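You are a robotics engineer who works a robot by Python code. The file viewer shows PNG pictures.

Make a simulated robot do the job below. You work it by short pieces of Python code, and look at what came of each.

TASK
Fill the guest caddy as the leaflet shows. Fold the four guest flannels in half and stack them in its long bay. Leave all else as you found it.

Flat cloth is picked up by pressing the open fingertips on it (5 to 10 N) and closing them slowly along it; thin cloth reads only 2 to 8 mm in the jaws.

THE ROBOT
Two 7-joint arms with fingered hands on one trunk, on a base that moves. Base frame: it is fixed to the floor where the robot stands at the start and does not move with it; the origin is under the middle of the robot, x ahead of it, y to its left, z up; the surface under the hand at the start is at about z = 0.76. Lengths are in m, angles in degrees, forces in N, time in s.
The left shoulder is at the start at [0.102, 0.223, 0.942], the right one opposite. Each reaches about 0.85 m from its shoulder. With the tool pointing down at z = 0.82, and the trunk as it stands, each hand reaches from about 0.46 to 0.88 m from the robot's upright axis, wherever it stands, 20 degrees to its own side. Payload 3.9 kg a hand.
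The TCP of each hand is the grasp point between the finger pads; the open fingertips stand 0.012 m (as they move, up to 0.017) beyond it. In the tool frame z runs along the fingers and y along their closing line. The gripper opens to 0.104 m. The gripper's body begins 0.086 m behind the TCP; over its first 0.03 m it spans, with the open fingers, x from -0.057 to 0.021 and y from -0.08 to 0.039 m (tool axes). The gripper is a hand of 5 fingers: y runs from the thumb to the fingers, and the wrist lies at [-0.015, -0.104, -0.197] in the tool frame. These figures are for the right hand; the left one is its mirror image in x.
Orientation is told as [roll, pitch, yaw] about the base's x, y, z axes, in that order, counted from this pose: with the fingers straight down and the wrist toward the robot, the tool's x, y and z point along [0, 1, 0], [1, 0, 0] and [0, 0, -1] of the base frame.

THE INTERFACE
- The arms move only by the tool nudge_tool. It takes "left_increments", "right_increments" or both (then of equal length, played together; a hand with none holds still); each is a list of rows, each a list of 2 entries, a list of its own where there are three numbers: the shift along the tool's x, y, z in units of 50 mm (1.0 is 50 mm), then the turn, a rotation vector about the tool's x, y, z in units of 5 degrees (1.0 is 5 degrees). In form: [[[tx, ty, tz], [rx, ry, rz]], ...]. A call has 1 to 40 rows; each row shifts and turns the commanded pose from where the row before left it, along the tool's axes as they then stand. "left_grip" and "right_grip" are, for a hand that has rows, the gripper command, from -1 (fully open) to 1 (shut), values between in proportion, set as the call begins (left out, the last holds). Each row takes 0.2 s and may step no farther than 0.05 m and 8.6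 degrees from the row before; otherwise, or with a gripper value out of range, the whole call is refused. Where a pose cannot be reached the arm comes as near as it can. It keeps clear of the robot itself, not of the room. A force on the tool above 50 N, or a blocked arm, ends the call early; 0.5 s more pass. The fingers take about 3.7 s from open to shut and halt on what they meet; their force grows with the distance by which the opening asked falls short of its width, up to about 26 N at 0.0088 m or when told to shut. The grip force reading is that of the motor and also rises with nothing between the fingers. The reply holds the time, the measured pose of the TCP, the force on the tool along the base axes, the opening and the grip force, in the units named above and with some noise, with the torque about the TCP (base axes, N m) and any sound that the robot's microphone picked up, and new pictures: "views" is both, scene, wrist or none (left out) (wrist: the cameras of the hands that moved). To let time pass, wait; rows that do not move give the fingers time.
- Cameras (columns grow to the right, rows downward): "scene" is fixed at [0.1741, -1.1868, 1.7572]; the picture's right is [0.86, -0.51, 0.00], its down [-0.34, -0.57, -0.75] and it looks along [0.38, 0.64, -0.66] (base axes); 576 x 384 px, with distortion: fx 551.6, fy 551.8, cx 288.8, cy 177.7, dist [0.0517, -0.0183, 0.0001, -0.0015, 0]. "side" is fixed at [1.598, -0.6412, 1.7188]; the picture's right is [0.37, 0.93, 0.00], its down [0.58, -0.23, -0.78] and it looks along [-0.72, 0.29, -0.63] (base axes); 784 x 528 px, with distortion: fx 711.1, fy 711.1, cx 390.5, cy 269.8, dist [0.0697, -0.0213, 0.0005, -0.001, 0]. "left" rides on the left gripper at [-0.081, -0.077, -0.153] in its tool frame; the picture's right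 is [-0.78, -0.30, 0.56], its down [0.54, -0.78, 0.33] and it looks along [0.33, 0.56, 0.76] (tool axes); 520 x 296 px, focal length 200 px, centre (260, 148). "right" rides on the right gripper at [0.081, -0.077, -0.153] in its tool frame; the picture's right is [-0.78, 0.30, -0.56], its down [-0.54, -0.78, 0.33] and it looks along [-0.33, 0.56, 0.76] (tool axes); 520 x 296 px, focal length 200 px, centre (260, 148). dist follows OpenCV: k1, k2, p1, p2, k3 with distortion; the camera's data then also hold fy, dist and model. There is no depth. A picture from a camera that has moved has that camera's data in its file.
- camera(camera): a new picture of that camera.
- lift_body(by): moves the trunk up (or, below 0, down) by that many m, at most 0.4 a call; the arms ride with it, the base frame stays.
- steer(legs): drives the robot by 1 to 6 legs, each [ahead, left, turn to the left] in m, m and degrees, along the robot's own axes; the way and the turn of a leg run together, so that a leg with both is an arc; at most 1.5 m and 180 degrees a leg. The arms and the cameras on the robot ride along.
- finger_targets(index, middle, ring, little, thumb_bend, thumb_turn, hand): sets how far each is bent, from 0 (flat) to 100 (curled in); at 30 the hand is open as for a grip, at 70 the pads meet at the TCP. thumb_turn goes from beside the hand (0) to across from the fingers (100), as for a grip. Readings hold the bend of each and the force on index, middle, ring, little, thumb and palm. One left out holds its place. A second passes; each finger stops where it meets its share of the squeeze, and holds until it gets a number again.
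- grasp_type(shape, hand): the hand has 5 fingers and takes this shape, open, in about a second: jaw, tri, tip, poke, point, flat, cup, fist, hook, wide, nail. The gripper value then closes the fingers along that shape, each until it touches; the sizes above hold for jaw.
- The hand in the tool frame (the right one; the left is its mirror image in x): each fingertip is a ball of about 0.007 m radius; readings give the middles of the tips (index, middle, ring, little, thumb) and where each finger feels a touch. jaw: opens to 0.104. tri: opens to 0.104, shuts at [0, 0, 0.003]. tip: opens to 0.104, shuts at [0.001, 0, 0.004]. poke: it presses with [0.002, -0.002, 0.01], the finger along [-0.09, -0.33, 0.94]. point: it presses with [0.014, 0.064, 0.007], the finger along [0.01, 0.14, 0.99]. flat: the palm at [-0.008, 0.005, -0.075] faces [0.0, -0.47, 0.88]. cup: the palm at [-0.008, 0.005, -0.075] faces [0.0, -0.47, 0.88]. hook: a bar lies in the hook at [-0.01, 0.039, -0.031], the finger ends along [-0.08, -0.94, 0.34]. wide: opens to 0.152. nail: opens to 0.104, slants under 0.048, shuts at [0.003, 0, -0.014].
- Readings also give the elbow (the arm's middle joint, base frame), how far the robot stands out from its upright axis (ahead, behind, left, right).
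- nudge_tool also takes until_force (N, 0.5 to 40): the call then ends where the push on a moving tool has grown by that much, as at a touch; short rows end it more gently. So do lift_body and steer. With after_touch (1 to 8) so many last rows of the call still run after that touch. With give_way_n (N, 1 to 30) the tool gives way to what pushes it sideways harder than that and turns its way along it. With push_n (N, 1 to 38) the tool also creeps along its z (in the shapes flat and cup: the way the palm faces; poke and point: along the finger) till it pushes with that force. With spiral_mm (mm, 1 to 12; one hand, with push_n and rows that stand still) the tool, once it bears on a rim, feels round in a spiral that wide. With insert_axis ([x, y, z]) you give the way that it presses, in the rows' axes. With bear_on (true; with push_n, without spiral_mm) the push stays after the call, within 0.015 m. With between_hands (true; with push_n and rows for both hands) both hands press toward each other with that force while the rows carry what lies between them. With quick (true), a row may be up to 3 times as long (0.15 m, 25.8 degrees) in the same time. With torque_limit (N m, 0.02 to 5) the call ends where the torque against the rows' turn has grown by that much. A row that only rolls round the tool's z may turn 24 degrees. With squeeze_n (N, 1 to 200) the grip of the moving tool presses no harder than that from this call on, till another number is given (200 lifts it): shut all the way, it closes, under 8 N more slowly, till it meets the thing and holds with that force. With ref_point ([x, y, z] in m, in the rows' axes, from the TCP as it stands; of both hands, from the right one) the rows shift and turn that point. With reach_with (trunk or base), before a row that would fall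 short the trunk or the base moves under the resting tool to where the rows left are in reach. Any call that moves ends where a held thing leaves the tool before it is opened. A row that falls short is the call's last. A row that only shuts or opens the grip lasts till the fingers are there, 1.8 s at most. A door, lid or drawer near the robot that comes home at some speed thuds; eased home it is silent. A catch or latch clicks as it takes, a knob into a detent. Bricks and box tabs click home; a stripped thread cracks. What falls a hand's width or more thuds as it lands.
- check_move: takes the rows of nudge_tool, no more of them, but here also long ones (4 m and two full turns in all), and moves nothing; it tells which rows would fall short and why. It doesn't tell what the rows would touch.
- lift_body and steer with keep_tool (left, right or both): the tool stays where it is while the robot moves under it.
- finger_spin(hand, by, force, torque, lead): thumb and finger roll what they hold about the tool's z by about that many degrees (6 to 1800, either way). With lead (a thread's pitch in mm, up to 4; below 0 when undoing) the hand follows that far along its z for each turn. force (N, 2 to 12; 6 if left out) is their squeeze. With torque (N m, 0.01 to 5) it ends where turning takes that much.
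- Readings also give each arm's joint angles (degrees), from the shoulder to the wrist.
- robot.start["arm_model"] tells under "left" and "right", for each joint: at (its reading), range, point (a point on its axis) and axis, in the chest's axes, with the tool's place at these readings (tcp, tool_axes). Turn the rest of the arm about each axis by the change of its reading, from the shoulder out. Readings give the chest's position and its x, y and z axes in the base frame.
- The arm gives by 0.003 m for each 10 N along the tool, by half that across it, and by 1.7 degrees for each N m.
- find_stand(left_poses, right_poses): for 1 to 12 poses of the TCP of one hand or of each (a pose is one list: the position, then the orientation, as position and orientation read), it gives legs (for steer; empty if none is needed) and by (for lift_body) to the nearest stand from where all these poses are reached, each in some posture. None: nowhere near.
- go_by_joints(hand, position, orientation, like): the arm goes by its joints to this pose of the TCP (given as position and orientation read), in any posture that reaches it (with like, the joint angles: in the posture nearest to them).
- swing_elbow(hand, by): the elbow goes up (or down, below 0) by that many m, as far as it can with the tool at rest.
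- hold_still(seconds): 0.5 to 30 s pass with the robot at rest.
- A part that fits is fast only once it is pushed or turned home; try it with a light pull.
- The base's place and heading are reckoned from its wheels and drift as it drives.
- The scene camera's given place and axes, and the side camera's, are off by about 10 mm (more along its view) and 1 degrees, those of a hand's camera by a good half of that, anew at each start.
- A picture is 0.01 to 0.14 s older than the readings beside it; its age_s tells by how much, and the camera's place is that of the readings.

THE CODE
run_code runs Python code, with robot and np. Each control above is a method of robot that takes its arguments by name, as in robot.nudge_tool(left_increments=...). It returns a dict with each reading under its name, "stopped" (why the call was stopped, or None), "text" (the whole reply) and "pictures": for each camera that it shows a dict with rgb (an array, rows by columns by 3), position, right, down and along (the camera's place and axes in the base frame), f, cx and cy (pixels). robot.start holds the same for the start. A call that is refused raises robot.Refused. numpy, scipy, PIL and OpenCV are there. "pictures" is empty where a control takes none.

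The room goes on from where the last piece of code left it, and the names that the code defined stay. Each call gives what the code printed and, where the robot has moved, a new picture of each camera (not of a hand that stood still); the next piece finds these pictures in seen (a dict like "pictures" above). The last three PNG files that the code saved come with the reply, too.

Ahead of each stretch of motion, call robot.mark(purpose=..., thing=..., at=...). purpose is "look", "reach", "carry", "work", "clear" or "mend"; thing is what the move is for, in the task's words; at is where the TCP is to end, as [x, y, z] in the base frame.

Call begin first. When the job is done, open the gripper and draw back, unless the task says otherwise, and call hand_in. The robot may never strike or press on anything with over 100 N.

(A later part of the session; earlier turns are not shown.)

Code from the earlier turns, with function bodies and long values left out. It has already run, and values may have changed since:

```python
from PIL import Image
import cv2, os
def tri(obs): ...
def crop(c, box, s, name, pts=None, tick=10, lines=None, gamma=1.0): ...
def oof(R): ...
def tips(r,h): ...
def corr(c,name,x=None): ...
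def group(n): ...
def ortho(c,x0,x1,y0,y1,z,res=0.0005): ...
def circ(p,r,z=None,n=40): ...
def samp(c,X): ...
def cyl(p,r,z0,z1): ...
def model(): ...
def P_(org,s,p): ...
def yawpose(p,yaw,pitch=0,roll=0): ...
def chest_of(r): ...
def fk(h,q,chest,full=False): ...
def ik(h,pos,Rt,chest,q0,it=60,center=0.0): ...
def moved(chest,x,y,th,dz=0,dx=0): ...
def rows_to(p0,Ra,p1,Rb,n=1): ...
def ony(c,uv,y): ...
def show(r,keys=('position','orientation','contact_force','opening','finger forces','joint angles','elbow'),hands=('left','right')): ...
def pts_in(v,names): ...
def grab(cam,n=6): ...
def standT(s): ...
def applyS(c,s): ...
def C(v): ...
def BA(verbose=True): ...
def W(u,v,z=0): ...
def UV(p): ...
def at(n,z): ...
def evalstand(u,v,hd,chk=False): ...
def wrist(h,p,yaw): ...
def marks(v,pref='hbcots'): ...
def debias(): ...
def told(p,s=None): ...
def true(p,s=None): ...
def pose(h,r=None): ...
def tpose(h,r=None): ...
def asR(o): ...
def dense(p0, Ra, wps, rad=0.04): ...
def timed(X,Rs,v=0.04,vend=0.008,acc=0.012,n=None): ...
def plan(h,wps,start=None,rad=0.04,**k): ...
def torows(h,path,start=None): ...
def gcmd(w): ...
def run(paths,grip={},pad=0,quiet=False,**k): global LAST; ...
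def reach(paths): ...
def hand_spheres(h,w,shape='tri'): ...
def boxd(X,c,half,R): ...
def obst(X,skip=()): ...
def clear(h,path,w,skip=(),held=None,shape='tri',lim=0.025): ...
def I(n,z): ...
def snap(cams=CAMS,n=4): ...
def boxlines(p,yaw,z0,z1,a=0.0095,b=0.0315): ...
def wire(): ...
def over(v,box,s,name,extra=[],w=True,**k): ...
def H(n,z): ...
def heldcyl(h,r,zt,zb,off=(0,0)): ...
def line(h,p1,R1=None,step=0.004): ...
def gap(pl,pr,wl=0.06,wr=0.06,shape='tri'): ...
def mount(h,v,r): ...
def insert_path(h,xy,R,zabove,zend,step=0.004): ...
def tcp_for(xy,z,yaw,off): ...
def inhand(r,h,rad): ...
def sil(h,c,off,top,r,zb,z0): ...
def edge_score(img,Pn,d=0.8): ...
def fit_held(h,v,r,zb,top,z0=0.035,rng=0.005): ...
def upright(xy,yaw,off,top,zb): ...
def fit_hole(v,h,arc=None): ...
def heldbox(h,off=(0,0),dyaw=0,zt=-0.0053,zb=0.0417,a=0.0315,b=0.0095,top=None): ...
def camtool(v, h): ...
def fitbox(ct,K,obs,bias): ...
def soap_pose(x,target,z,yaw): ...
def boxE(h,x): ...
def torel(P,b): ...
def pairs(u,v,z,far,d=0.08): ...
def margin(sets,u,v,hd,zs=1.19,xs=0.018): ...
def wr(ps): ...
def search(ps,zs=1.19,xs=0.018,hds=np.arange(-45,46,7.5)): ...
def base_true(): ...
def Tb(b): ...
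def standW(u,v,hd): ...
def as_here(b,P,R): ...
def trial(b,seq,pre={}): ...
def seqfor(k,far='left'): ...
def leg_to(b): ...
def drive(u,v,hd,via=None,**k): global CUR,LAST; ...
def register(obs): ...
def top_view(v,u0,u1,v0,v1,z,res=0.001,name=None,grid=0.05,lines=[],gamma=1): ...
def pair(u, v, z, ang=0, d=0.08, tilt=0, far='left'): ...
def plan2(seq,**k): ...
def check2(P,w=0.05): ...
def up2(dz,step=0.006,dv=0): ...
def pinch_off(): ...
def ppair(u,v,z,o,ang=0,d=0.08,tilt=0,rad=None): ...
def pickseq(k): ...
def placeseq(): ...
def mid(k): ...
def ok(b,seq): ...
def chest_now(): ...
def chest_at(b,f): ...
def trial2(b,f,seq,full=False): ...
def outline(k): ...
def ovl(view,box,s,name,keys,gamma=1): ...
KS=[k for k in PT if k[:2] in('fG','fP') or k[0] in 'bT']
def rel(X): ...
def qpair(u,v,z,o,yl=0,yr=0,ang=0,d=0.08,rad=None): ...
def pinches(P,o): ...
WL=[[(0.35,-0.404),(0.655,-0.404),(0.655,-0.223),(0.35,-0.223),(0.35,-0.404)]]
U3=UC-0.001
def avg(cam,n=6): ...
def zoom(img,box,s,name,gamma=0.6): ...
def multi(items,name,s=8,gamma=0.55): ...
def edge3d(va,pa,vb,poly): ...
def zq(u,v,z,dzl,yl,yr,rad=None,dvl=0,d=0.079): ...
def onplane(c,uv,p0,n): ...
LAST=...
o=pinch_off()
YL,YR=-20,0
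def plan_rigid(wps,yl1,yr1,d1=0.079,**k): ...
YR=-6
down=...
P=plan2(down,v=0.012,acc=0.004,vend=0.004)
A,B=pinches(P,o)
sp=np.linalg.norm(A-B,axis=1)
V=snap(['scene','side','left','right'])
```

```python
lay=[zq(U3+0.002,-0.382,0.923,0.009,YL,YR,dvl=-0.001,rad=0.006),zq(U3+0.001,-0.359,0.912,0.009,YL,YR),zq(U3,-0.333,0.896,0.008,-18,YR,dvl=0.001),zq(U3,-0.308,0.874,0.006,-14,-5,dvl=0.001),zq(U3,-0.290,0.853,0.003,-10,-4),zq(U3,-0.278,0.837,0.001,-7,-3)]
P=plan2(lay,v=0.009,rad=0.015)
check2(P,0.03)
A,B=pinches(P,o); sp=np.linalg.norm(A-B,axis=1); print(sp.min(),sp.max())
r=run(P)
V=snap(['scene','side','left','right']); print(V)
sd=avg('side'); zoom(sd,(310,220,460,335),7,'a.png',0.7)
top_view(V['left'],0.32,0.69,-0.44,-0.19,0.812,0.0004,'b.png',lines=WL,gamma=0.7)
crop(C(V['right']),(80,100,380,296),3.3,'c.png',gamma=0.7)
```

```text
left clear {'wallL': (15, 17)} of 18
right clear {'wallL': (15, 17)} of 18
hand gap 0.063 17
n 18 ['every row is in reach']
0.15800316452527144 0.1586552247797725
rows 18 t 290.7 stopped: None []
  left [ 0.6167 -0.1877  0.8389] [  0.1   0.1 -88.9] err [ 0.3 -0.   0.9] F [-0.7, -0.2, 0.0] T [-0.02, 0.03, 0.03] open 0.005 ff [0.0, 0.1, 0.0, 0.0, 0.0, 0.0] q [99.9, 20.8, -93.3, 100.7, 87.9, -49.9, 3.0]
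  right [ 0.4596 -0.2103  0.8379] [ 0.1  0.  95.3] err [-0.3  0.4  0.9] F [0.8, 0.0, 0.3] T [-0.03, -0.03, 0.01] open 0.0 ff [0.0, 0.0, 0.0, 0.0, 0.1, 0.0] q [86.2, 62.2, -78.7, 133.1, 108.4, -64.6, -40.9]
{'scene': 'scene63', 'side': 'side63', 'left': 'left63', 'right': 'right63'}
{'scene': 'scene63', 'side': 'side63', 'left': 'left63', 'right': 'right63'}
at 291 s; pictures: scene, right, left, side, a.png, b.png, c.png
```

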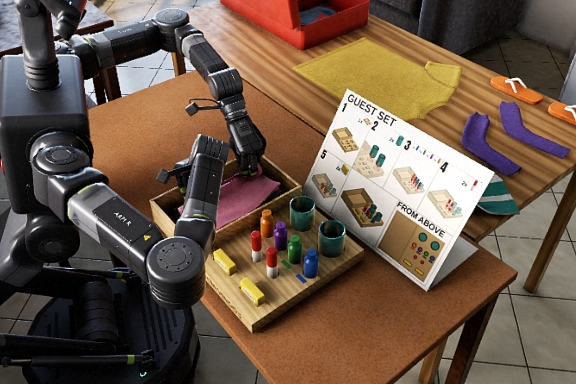

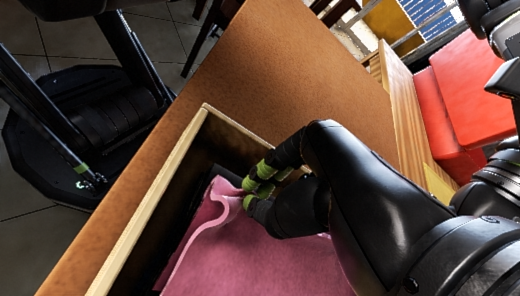

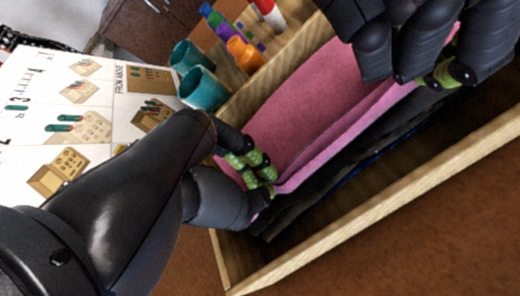

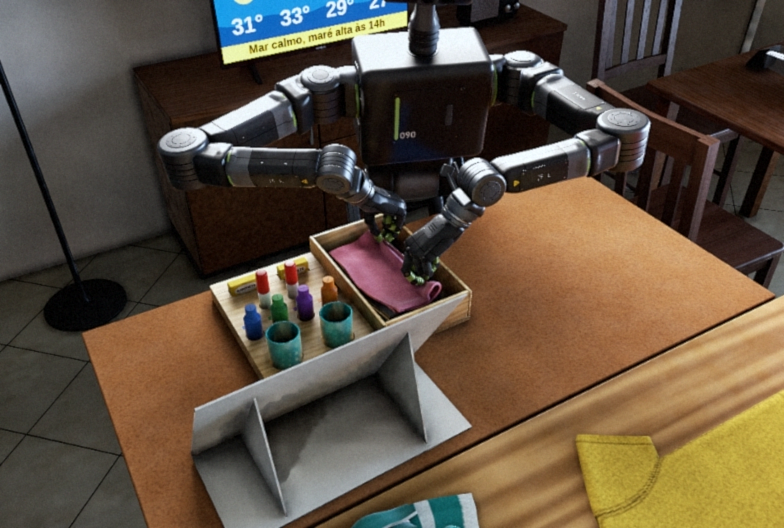

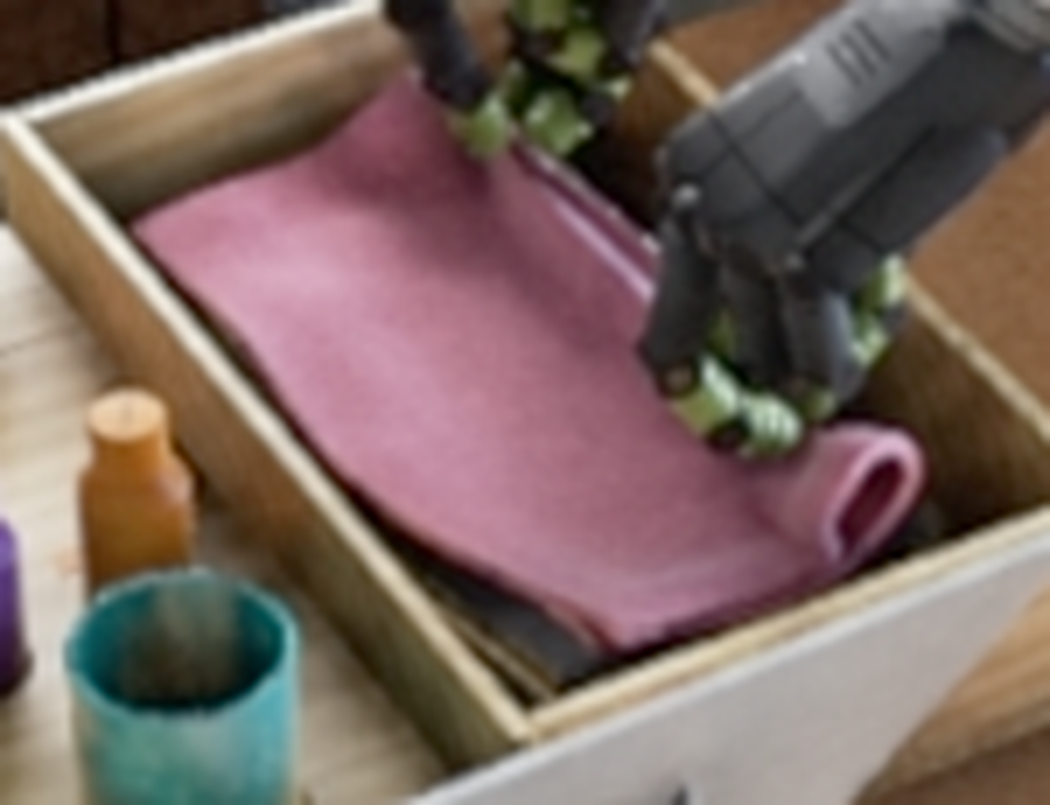

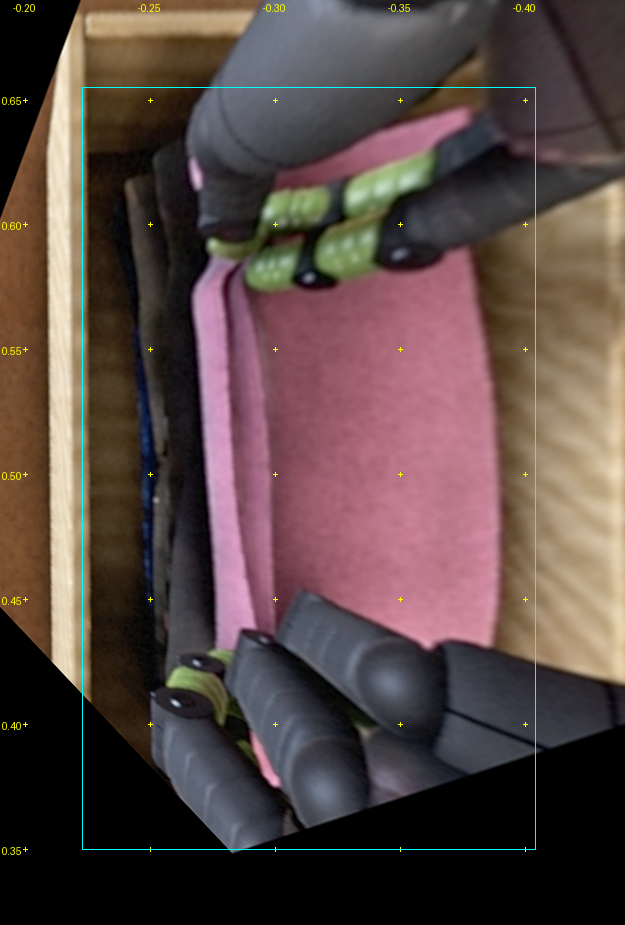

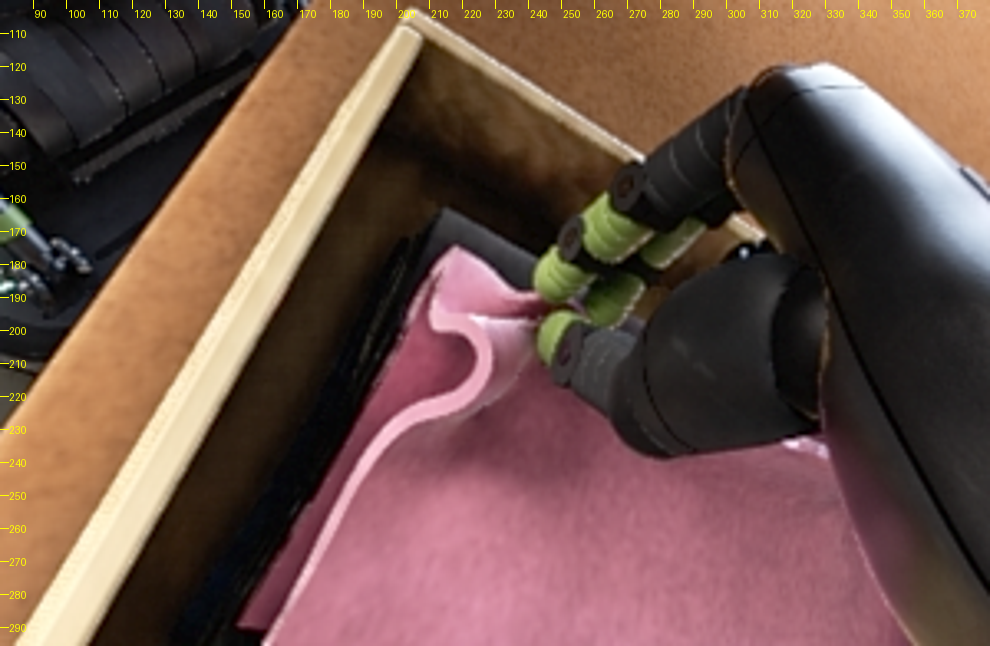

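```python
robot.mark(purpose="clear",thing="pink flannel",at=[float(x) for x in W(U3,-0.27,0.93)])
for h in('left','right'): clear(h,[tpose(h),tpose(h)],0.038,skip=('table',))
r=run({'left':[],'right':[]},grip={'left':0.036,'right':0.036},pad=6)
V=snap(['scene','side','left','right']); print(V)
sd=avg('side'); zoom(sd,(310,220,460,335),7,'a.png',0.7)
crop(C(V['left']),(180,20,520,296),3,'b.png',gamma=0.7)
crop(C(V['right']),(80,100,380,296),3.3,'c.png',gamma=0.7)
```

```text
left clear {'wallL': (13, 0)} of 2
right clear {'wallL': (12, 0)} of 2
rows 6 t 292.9 stopped: None []
  left [ 0.6167 -0.1874  0.8388] [  0.1   0.2 -88.9] err None F [0.1, -0.1, 0.0] T [0.0, 0.02, 0.01] open 0.0342 ff [0.0, 0.0, 0.1, 0.1, 0.0, 0.0] q [99.9, 20.8, -93.3, 100.7, 88.0, -50.0, 2.9]
  right [ 0.4597 -0.2103  0.8381] [-0.  -0.1 95.3] err None F [0.0, 0.3, 0.1] T [-0.04, 0.01, 0.02] open 0.0362 ff [0.0, 0.0, 0.0, 0.0, 0.0, 0.1] q [86.2, 62.2, -78.6, 133.1, 108.4, -64.6, -40.9]
{'scene': 'scene64', 'side': 'side64', 'left': 'left64', 'right': 'right64'}
{'scene': 'scene64', 'side': 'side64', 'left': 'left64', 'right': 'right64'}
at 293 s; pictures: scene, right, left, side, a.png, b.png, c.png
```

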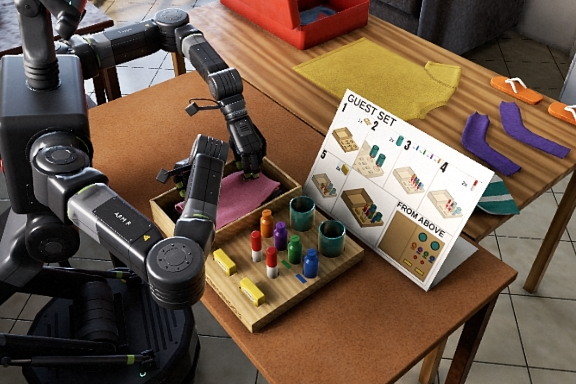

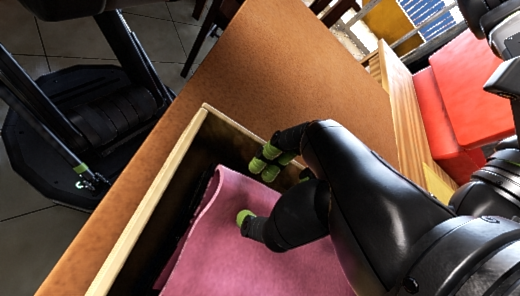

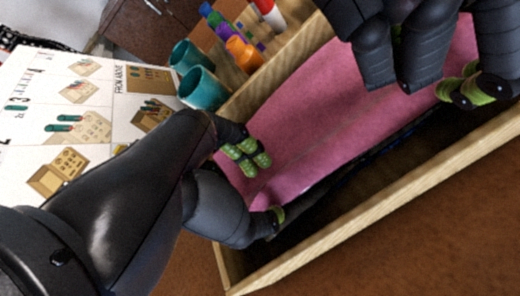

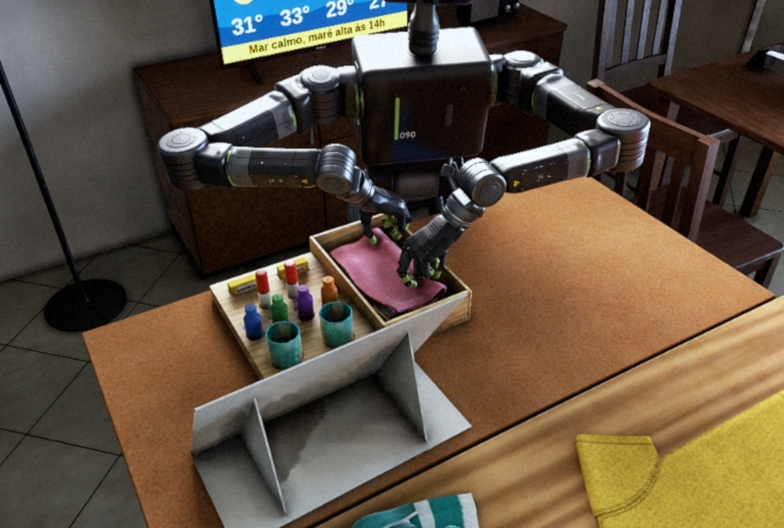

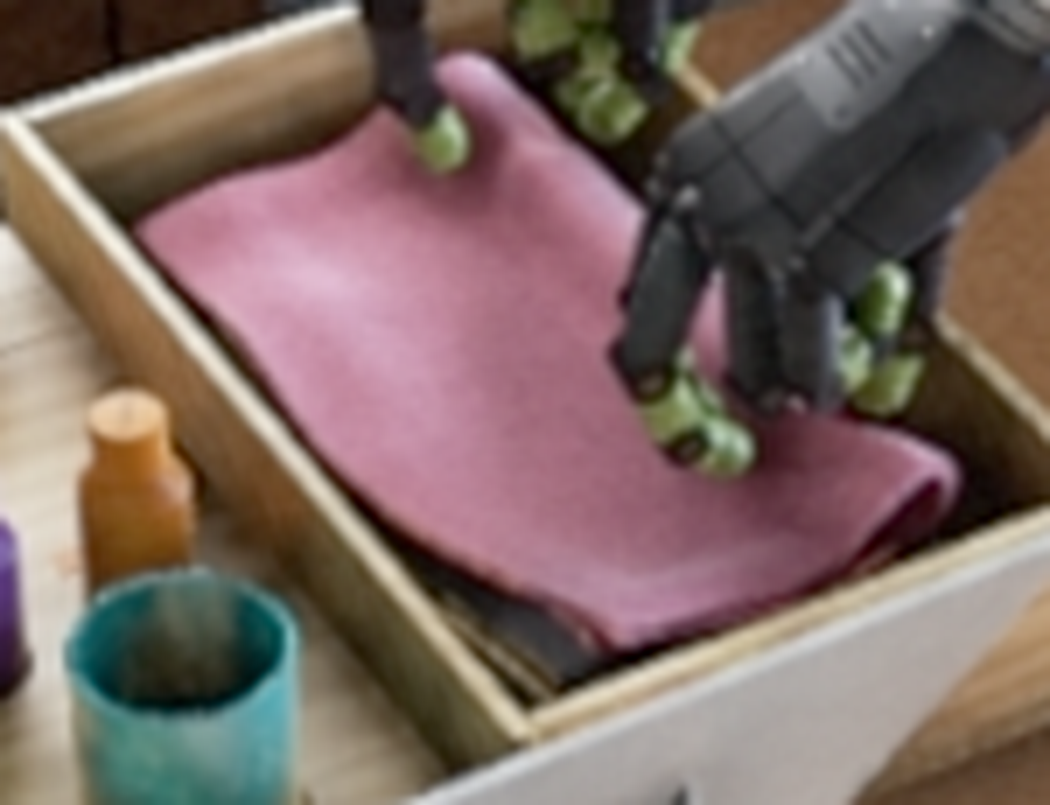

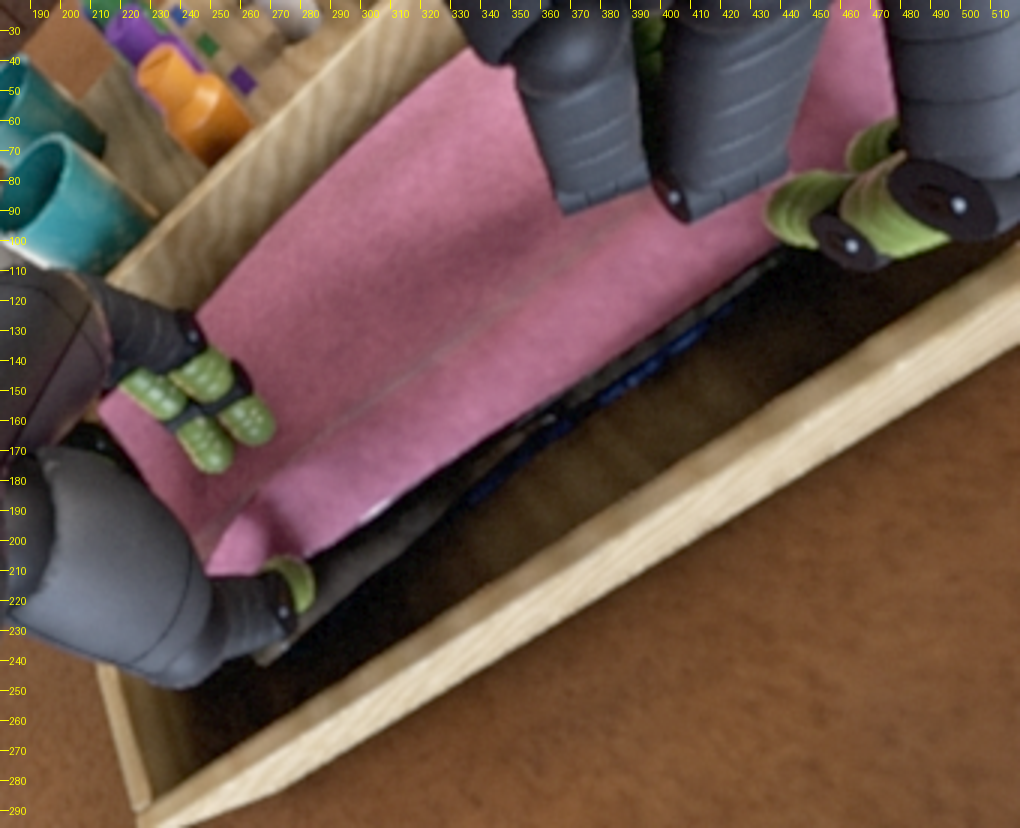

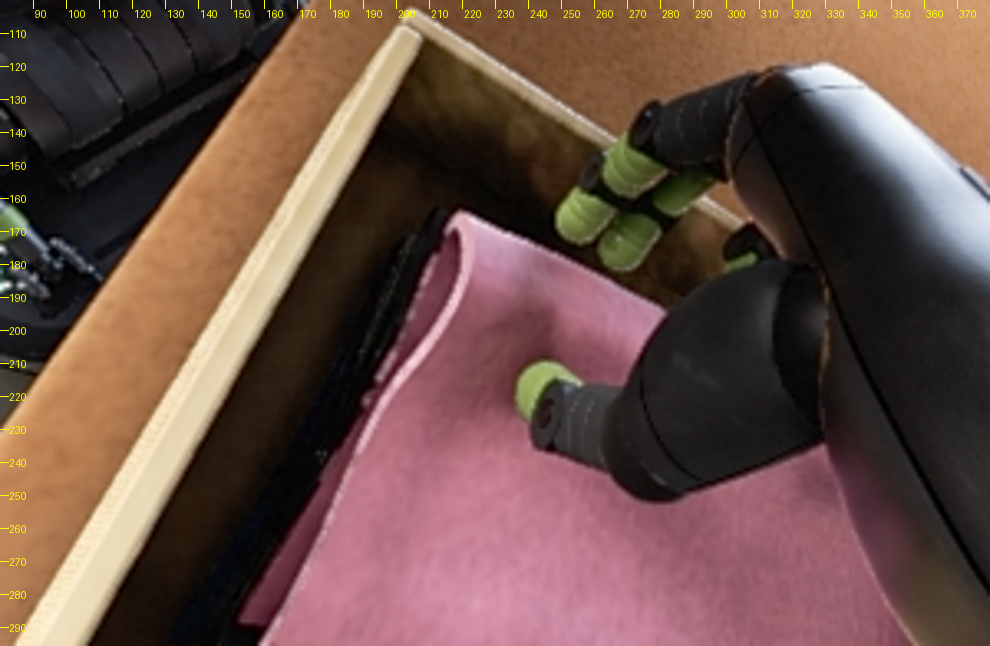

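```python
P=plan2([zq(U3,-0.278,0.87,0.001,-7,-3),zq(U3+0.004,-0.27,0.945,0,-5,-3,d=0.082)],v=0.022,acc=0.005,rad=0.02)
check2(P,0.036)
r=run(P)
V=snap(['scene','side','left','right']); print(V)
top_view(V['left'],0.32,0.69,-0.44,-0.19,0.818,0.0004,'a.png',lines=WL,gamma=0.7)
top_view(V['right'],0.32,0.69,-0.44,-0.19,0.818,0.0004,'b.png',lines=WL,gamma=0.6)
sd=avg('side'); zoom(sd,(300,205,480,335),6,'c.png',0.6)
```

```text
left clear {'wallL': (18, 0)} of 8
right clear {'wallL': (18, 0)} of 8
hand gap 0.062 7
n 8 ['every row is in reach']
rows 8 t 294.9 stopped: None []
  left [ 0.6219 -0.1784  0.9445] [ -0.1   0.  -86.9] err [-0.2  0.4 -0.5] F [0.1, -0.1, 0.2] T [0.01, 0.02, 0.01] open 0.0342 ff [0.0, 0.1, 0.1, 0.0, 0.1, 0.0] q [109.3, 22.0, -85.8, 99.5, 98.4, -59.1, 3.2]
  right [ 0.4587 -0.2023  0.9452] [ 0.   0.  95.3] err [-1.   0.4  0.2] F [-0.2, 0.1, 0.0] T [-0.01, -0.01, 0.0] open 0.0362 ff [0.1, 0.0, 0.0, 0.0, 0.0, 0.1] q [99.8, 58.6, -70.0, 130.7, 123.3, -73.6, -32.8]
{'scene': 'scene65', 'side': 'side65', 'left': 'left65', 'right': 'right65'}
{'scene': 'scene65', 'side': 'side65', 'left': 'left65', 'right': 'right65'}
at 295 s; pictures: scene, right, left, side, a.png, b.png, c.png
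```

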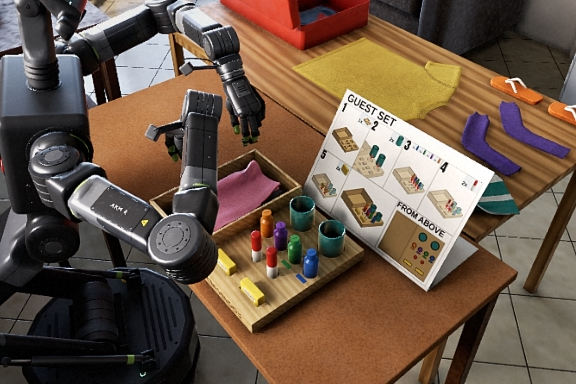

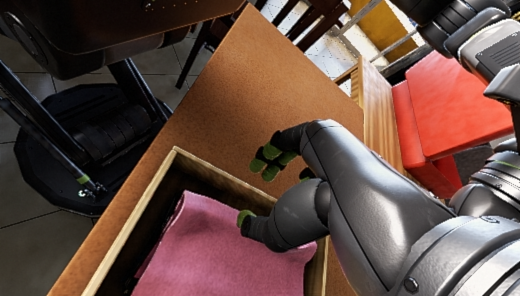

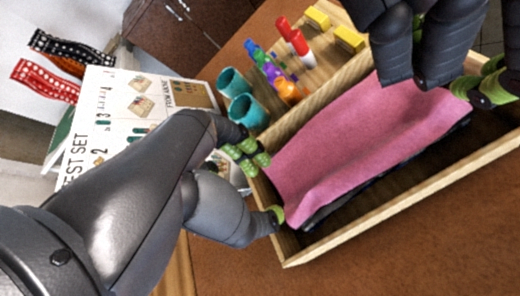

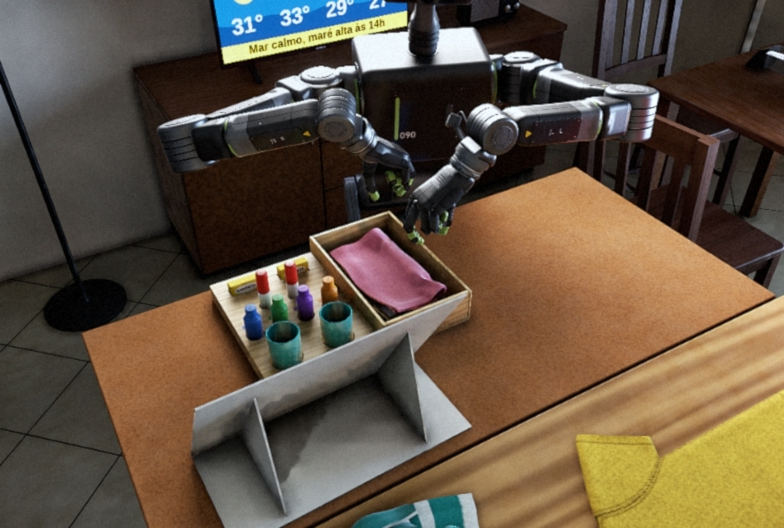

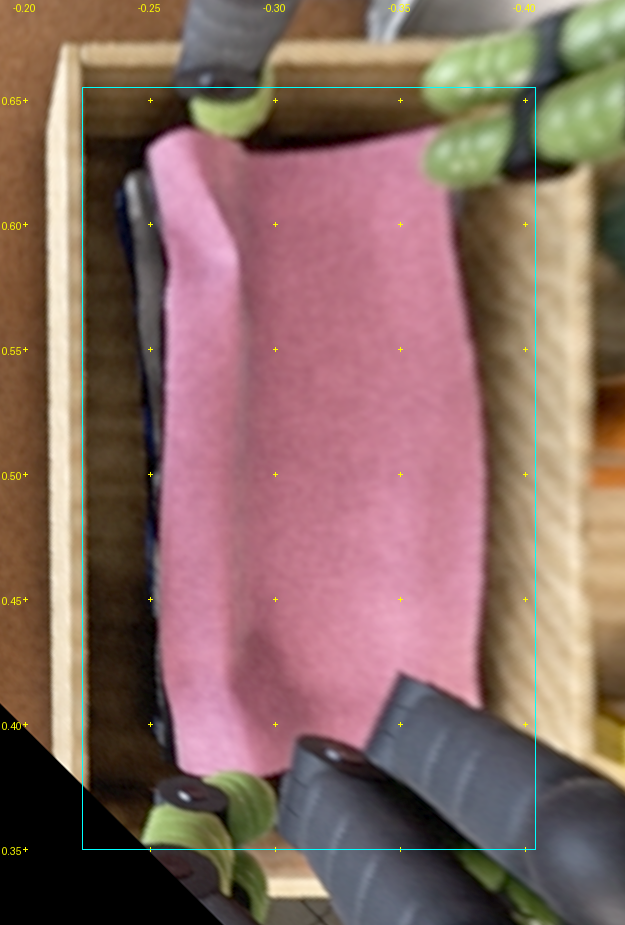

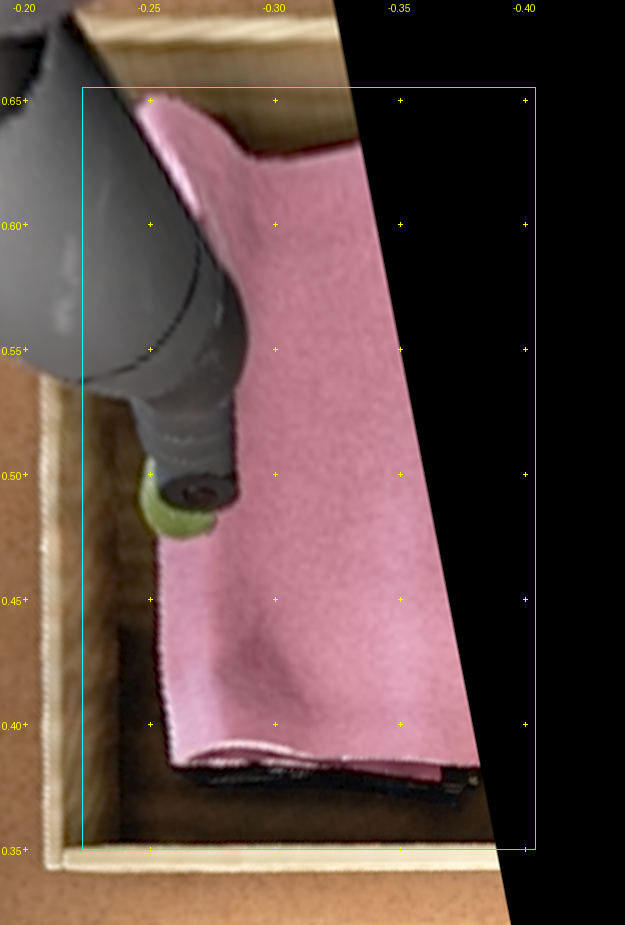

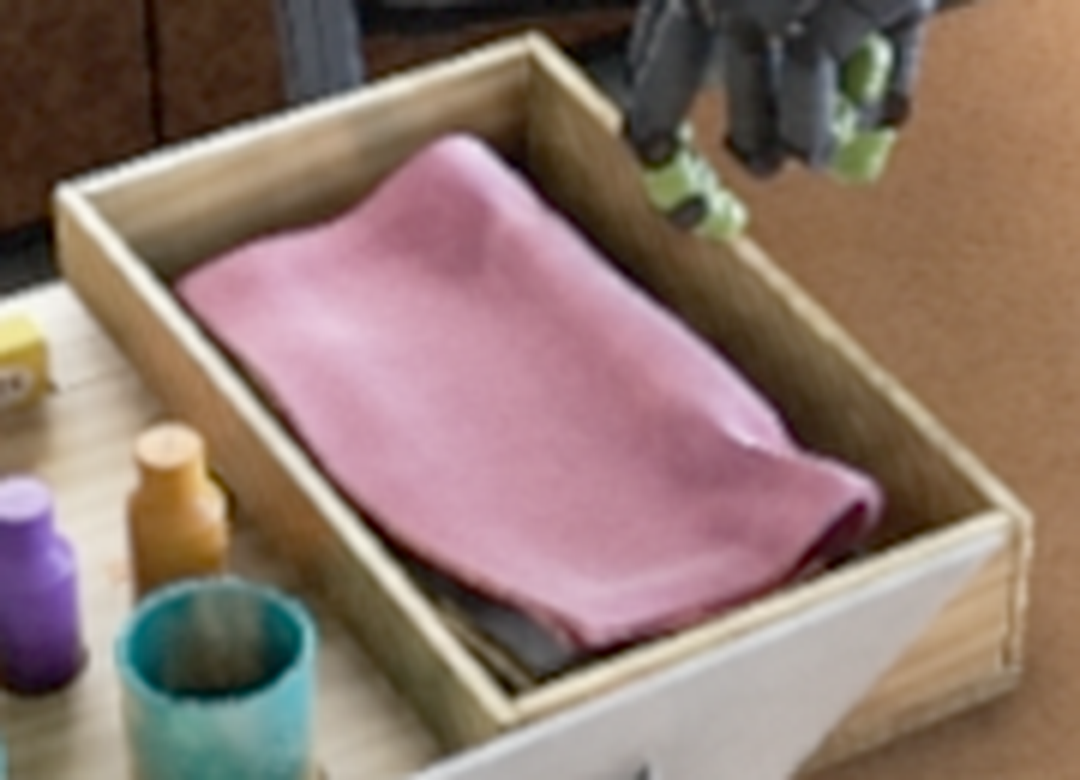

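```python
robot.mark(purpose="clear",thing="guest caddy",at=[float(x) for x in W(0.53,-0.04,1.0)])
P=plan2([pair(0.55,-0.05,1.0,-12,d=0.11)],v=0.03,acc=0.008)
check2(P,0.104)
t=robot.check_move(**{h+'_increments':torows(h,P[h]) for h in P})['text']
if 'every row is in reach' in t:
    r=run(P,grip={'left':0.104,'right':0.104},pad=3)
    print(UV(true(LAST['left_elbow'])),UV(true(LAST['right_elbow'])))
V=snap(['scene','side','left','right']); print(V)
sc=avg('scene'); zoom(sc,(140,80,490,340),3.4,'a.png',0.8)
sd=avg('side'); zoom(sd,(190,195,490,400),4,'b.png',0.8)
s0=robot.start['pictures']['scene']['rgb'].astype(float)
d=np.abs(cv2.GaussianBlur(sc,(5,5),0)-cv2.GaussianBlur(s0,(5,5),0)).max(2)
Image.fromarray(np.vstack([s0.astype(np.uint8),np.repeat(np.clip(d*3,0,255).astype(np.uint8)[...,None],3,2)])).resize((864,1152)).save('c.png')
```

```text
left clear {} of 12
right clear {} of 12
hand gap 0.063 0
n 12 ['every row is in reach']
rows 15 t 298.8 stopped: None []
  left [0.6613 0.0219 1.0005] [  0.2  -0.2 -93.5] err [ 0.  -0.9  0.5] F [0.1, 0.3, -0.1] T [-0.05, 0.01, 0.02] open 0.103 ff [0.0, 0.0, 0.0, 0.0, 0.0, 0.2] q [108.9, 50.4, -75.8, 103.2, 117.5, -75.8, -26.2]
  right [0.4428 0.0368 1.0002] [-0.2 -0.  86.2] err [ 1.1 -0.2  0.2] F [-0.2, 0.1, 0.1] T [-0.01, -0.02, 0.0] open 0.0976 ff [0.0, 0.0, 0.0, 0.1, 0.0, 0.0] q [118.6, 13.5, -76.0, 122.2, 105.1, -59.3, 17.2]
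[0.5979 0.2948 1.095 ] [ 0.4295 -0.4339  1.164 ]
{'scene': 'scene66', 'side': 'side66', 'left': 'left66', 'right': 'right66'}
{'scene': 'scene66', 'side': 'side66', 'left': 'left66', 'right': 'right66'}
at 300 s; pictures: scene, right, left, side, a.png, b.png, c.png
```

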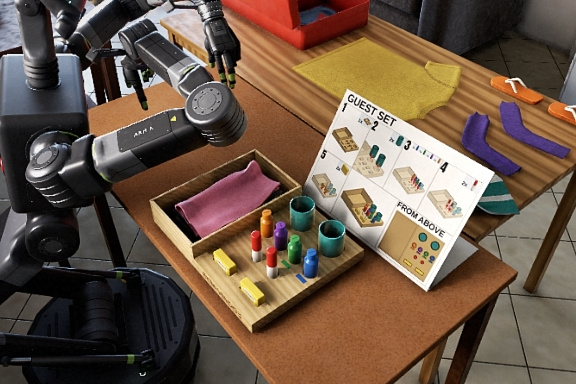

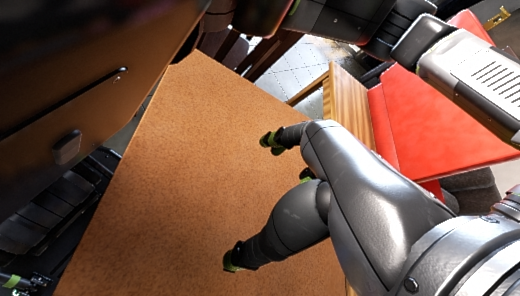

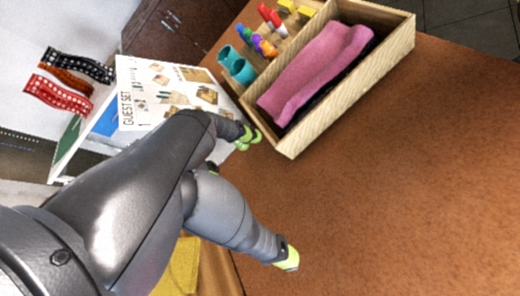

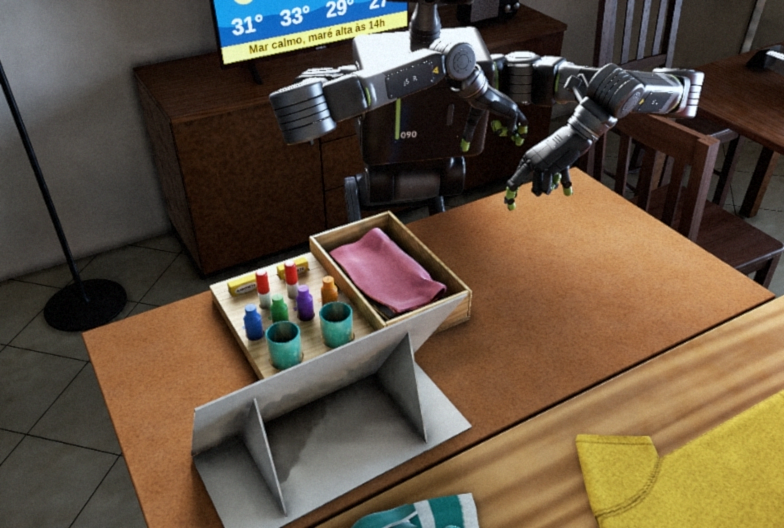

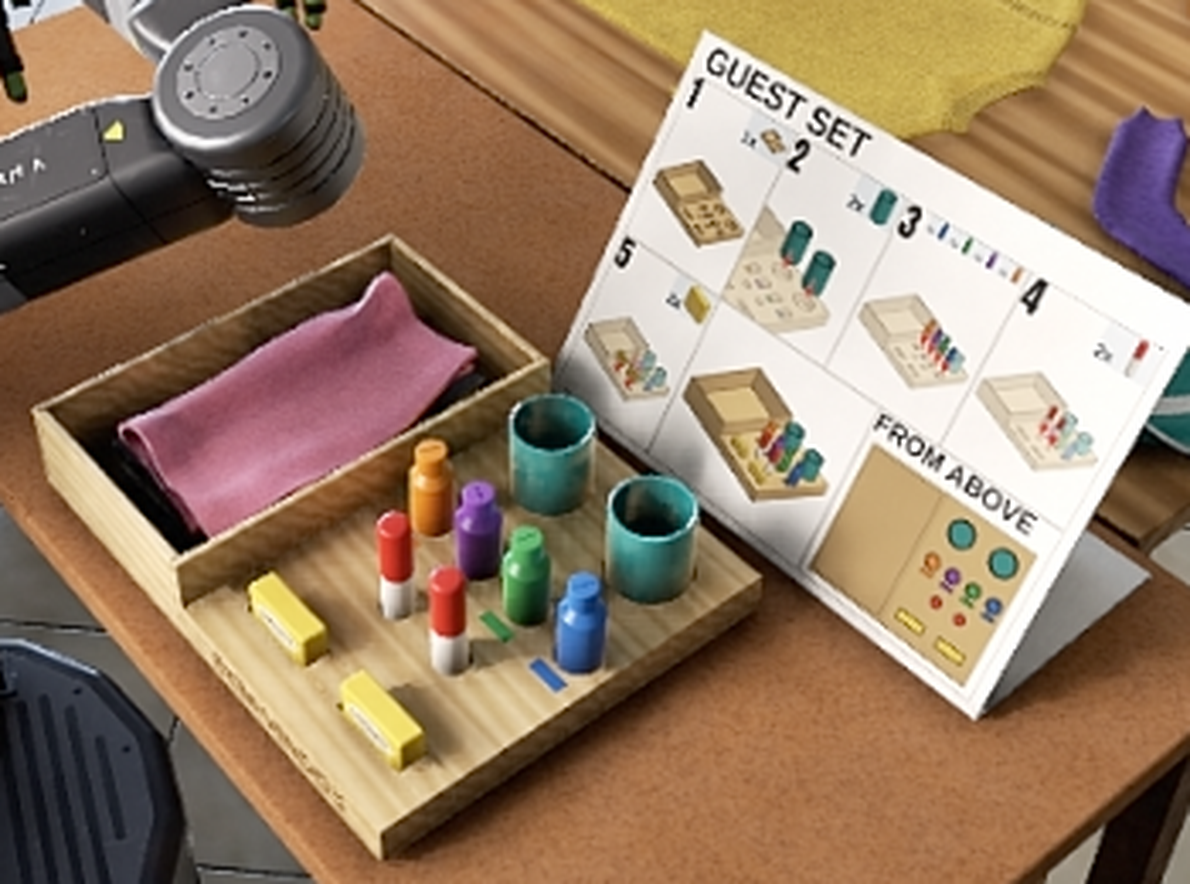

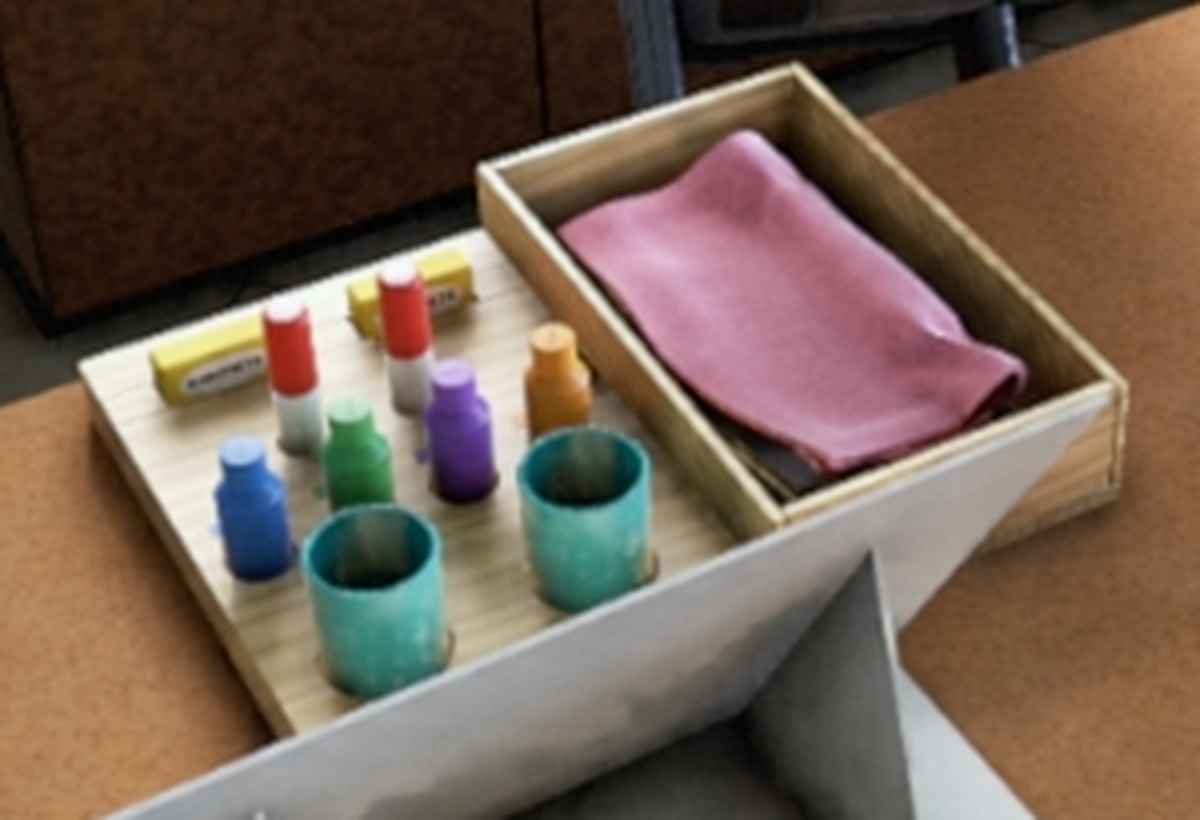

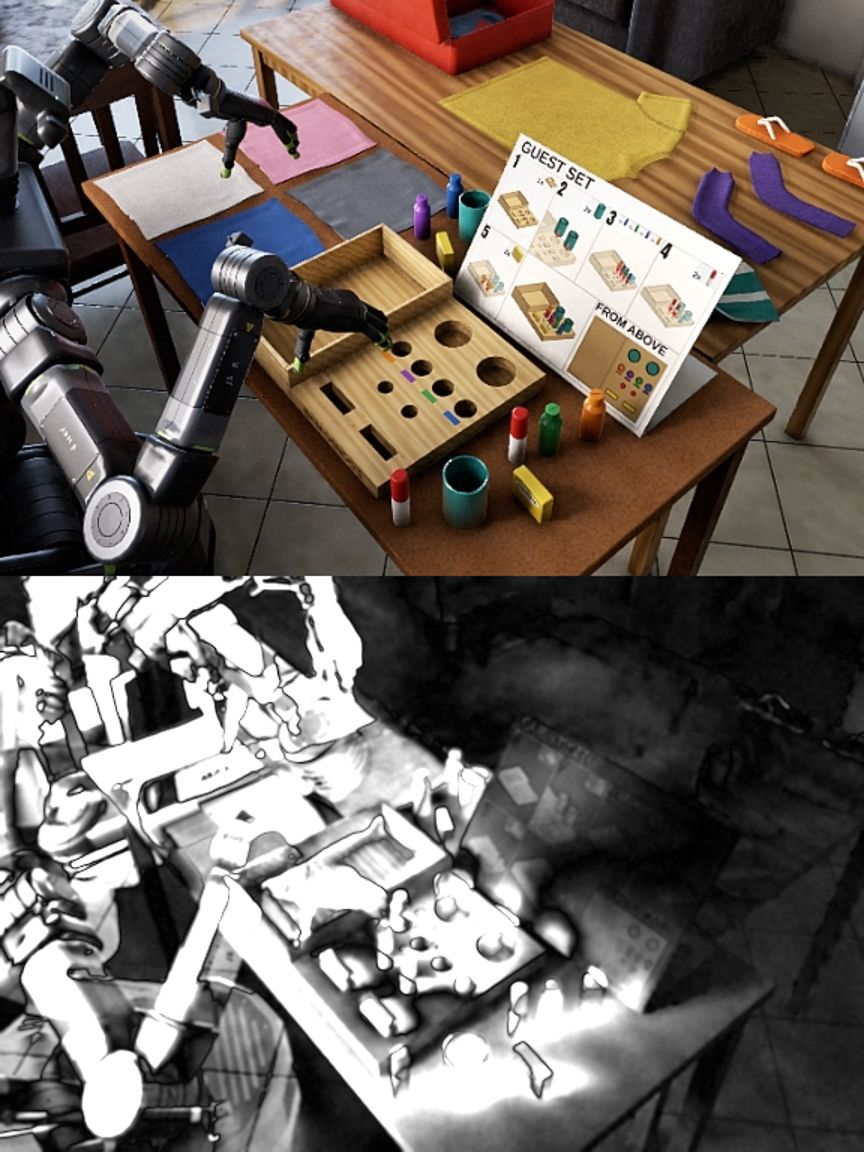

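Request:
hand_in()

```text
Handed in.
```

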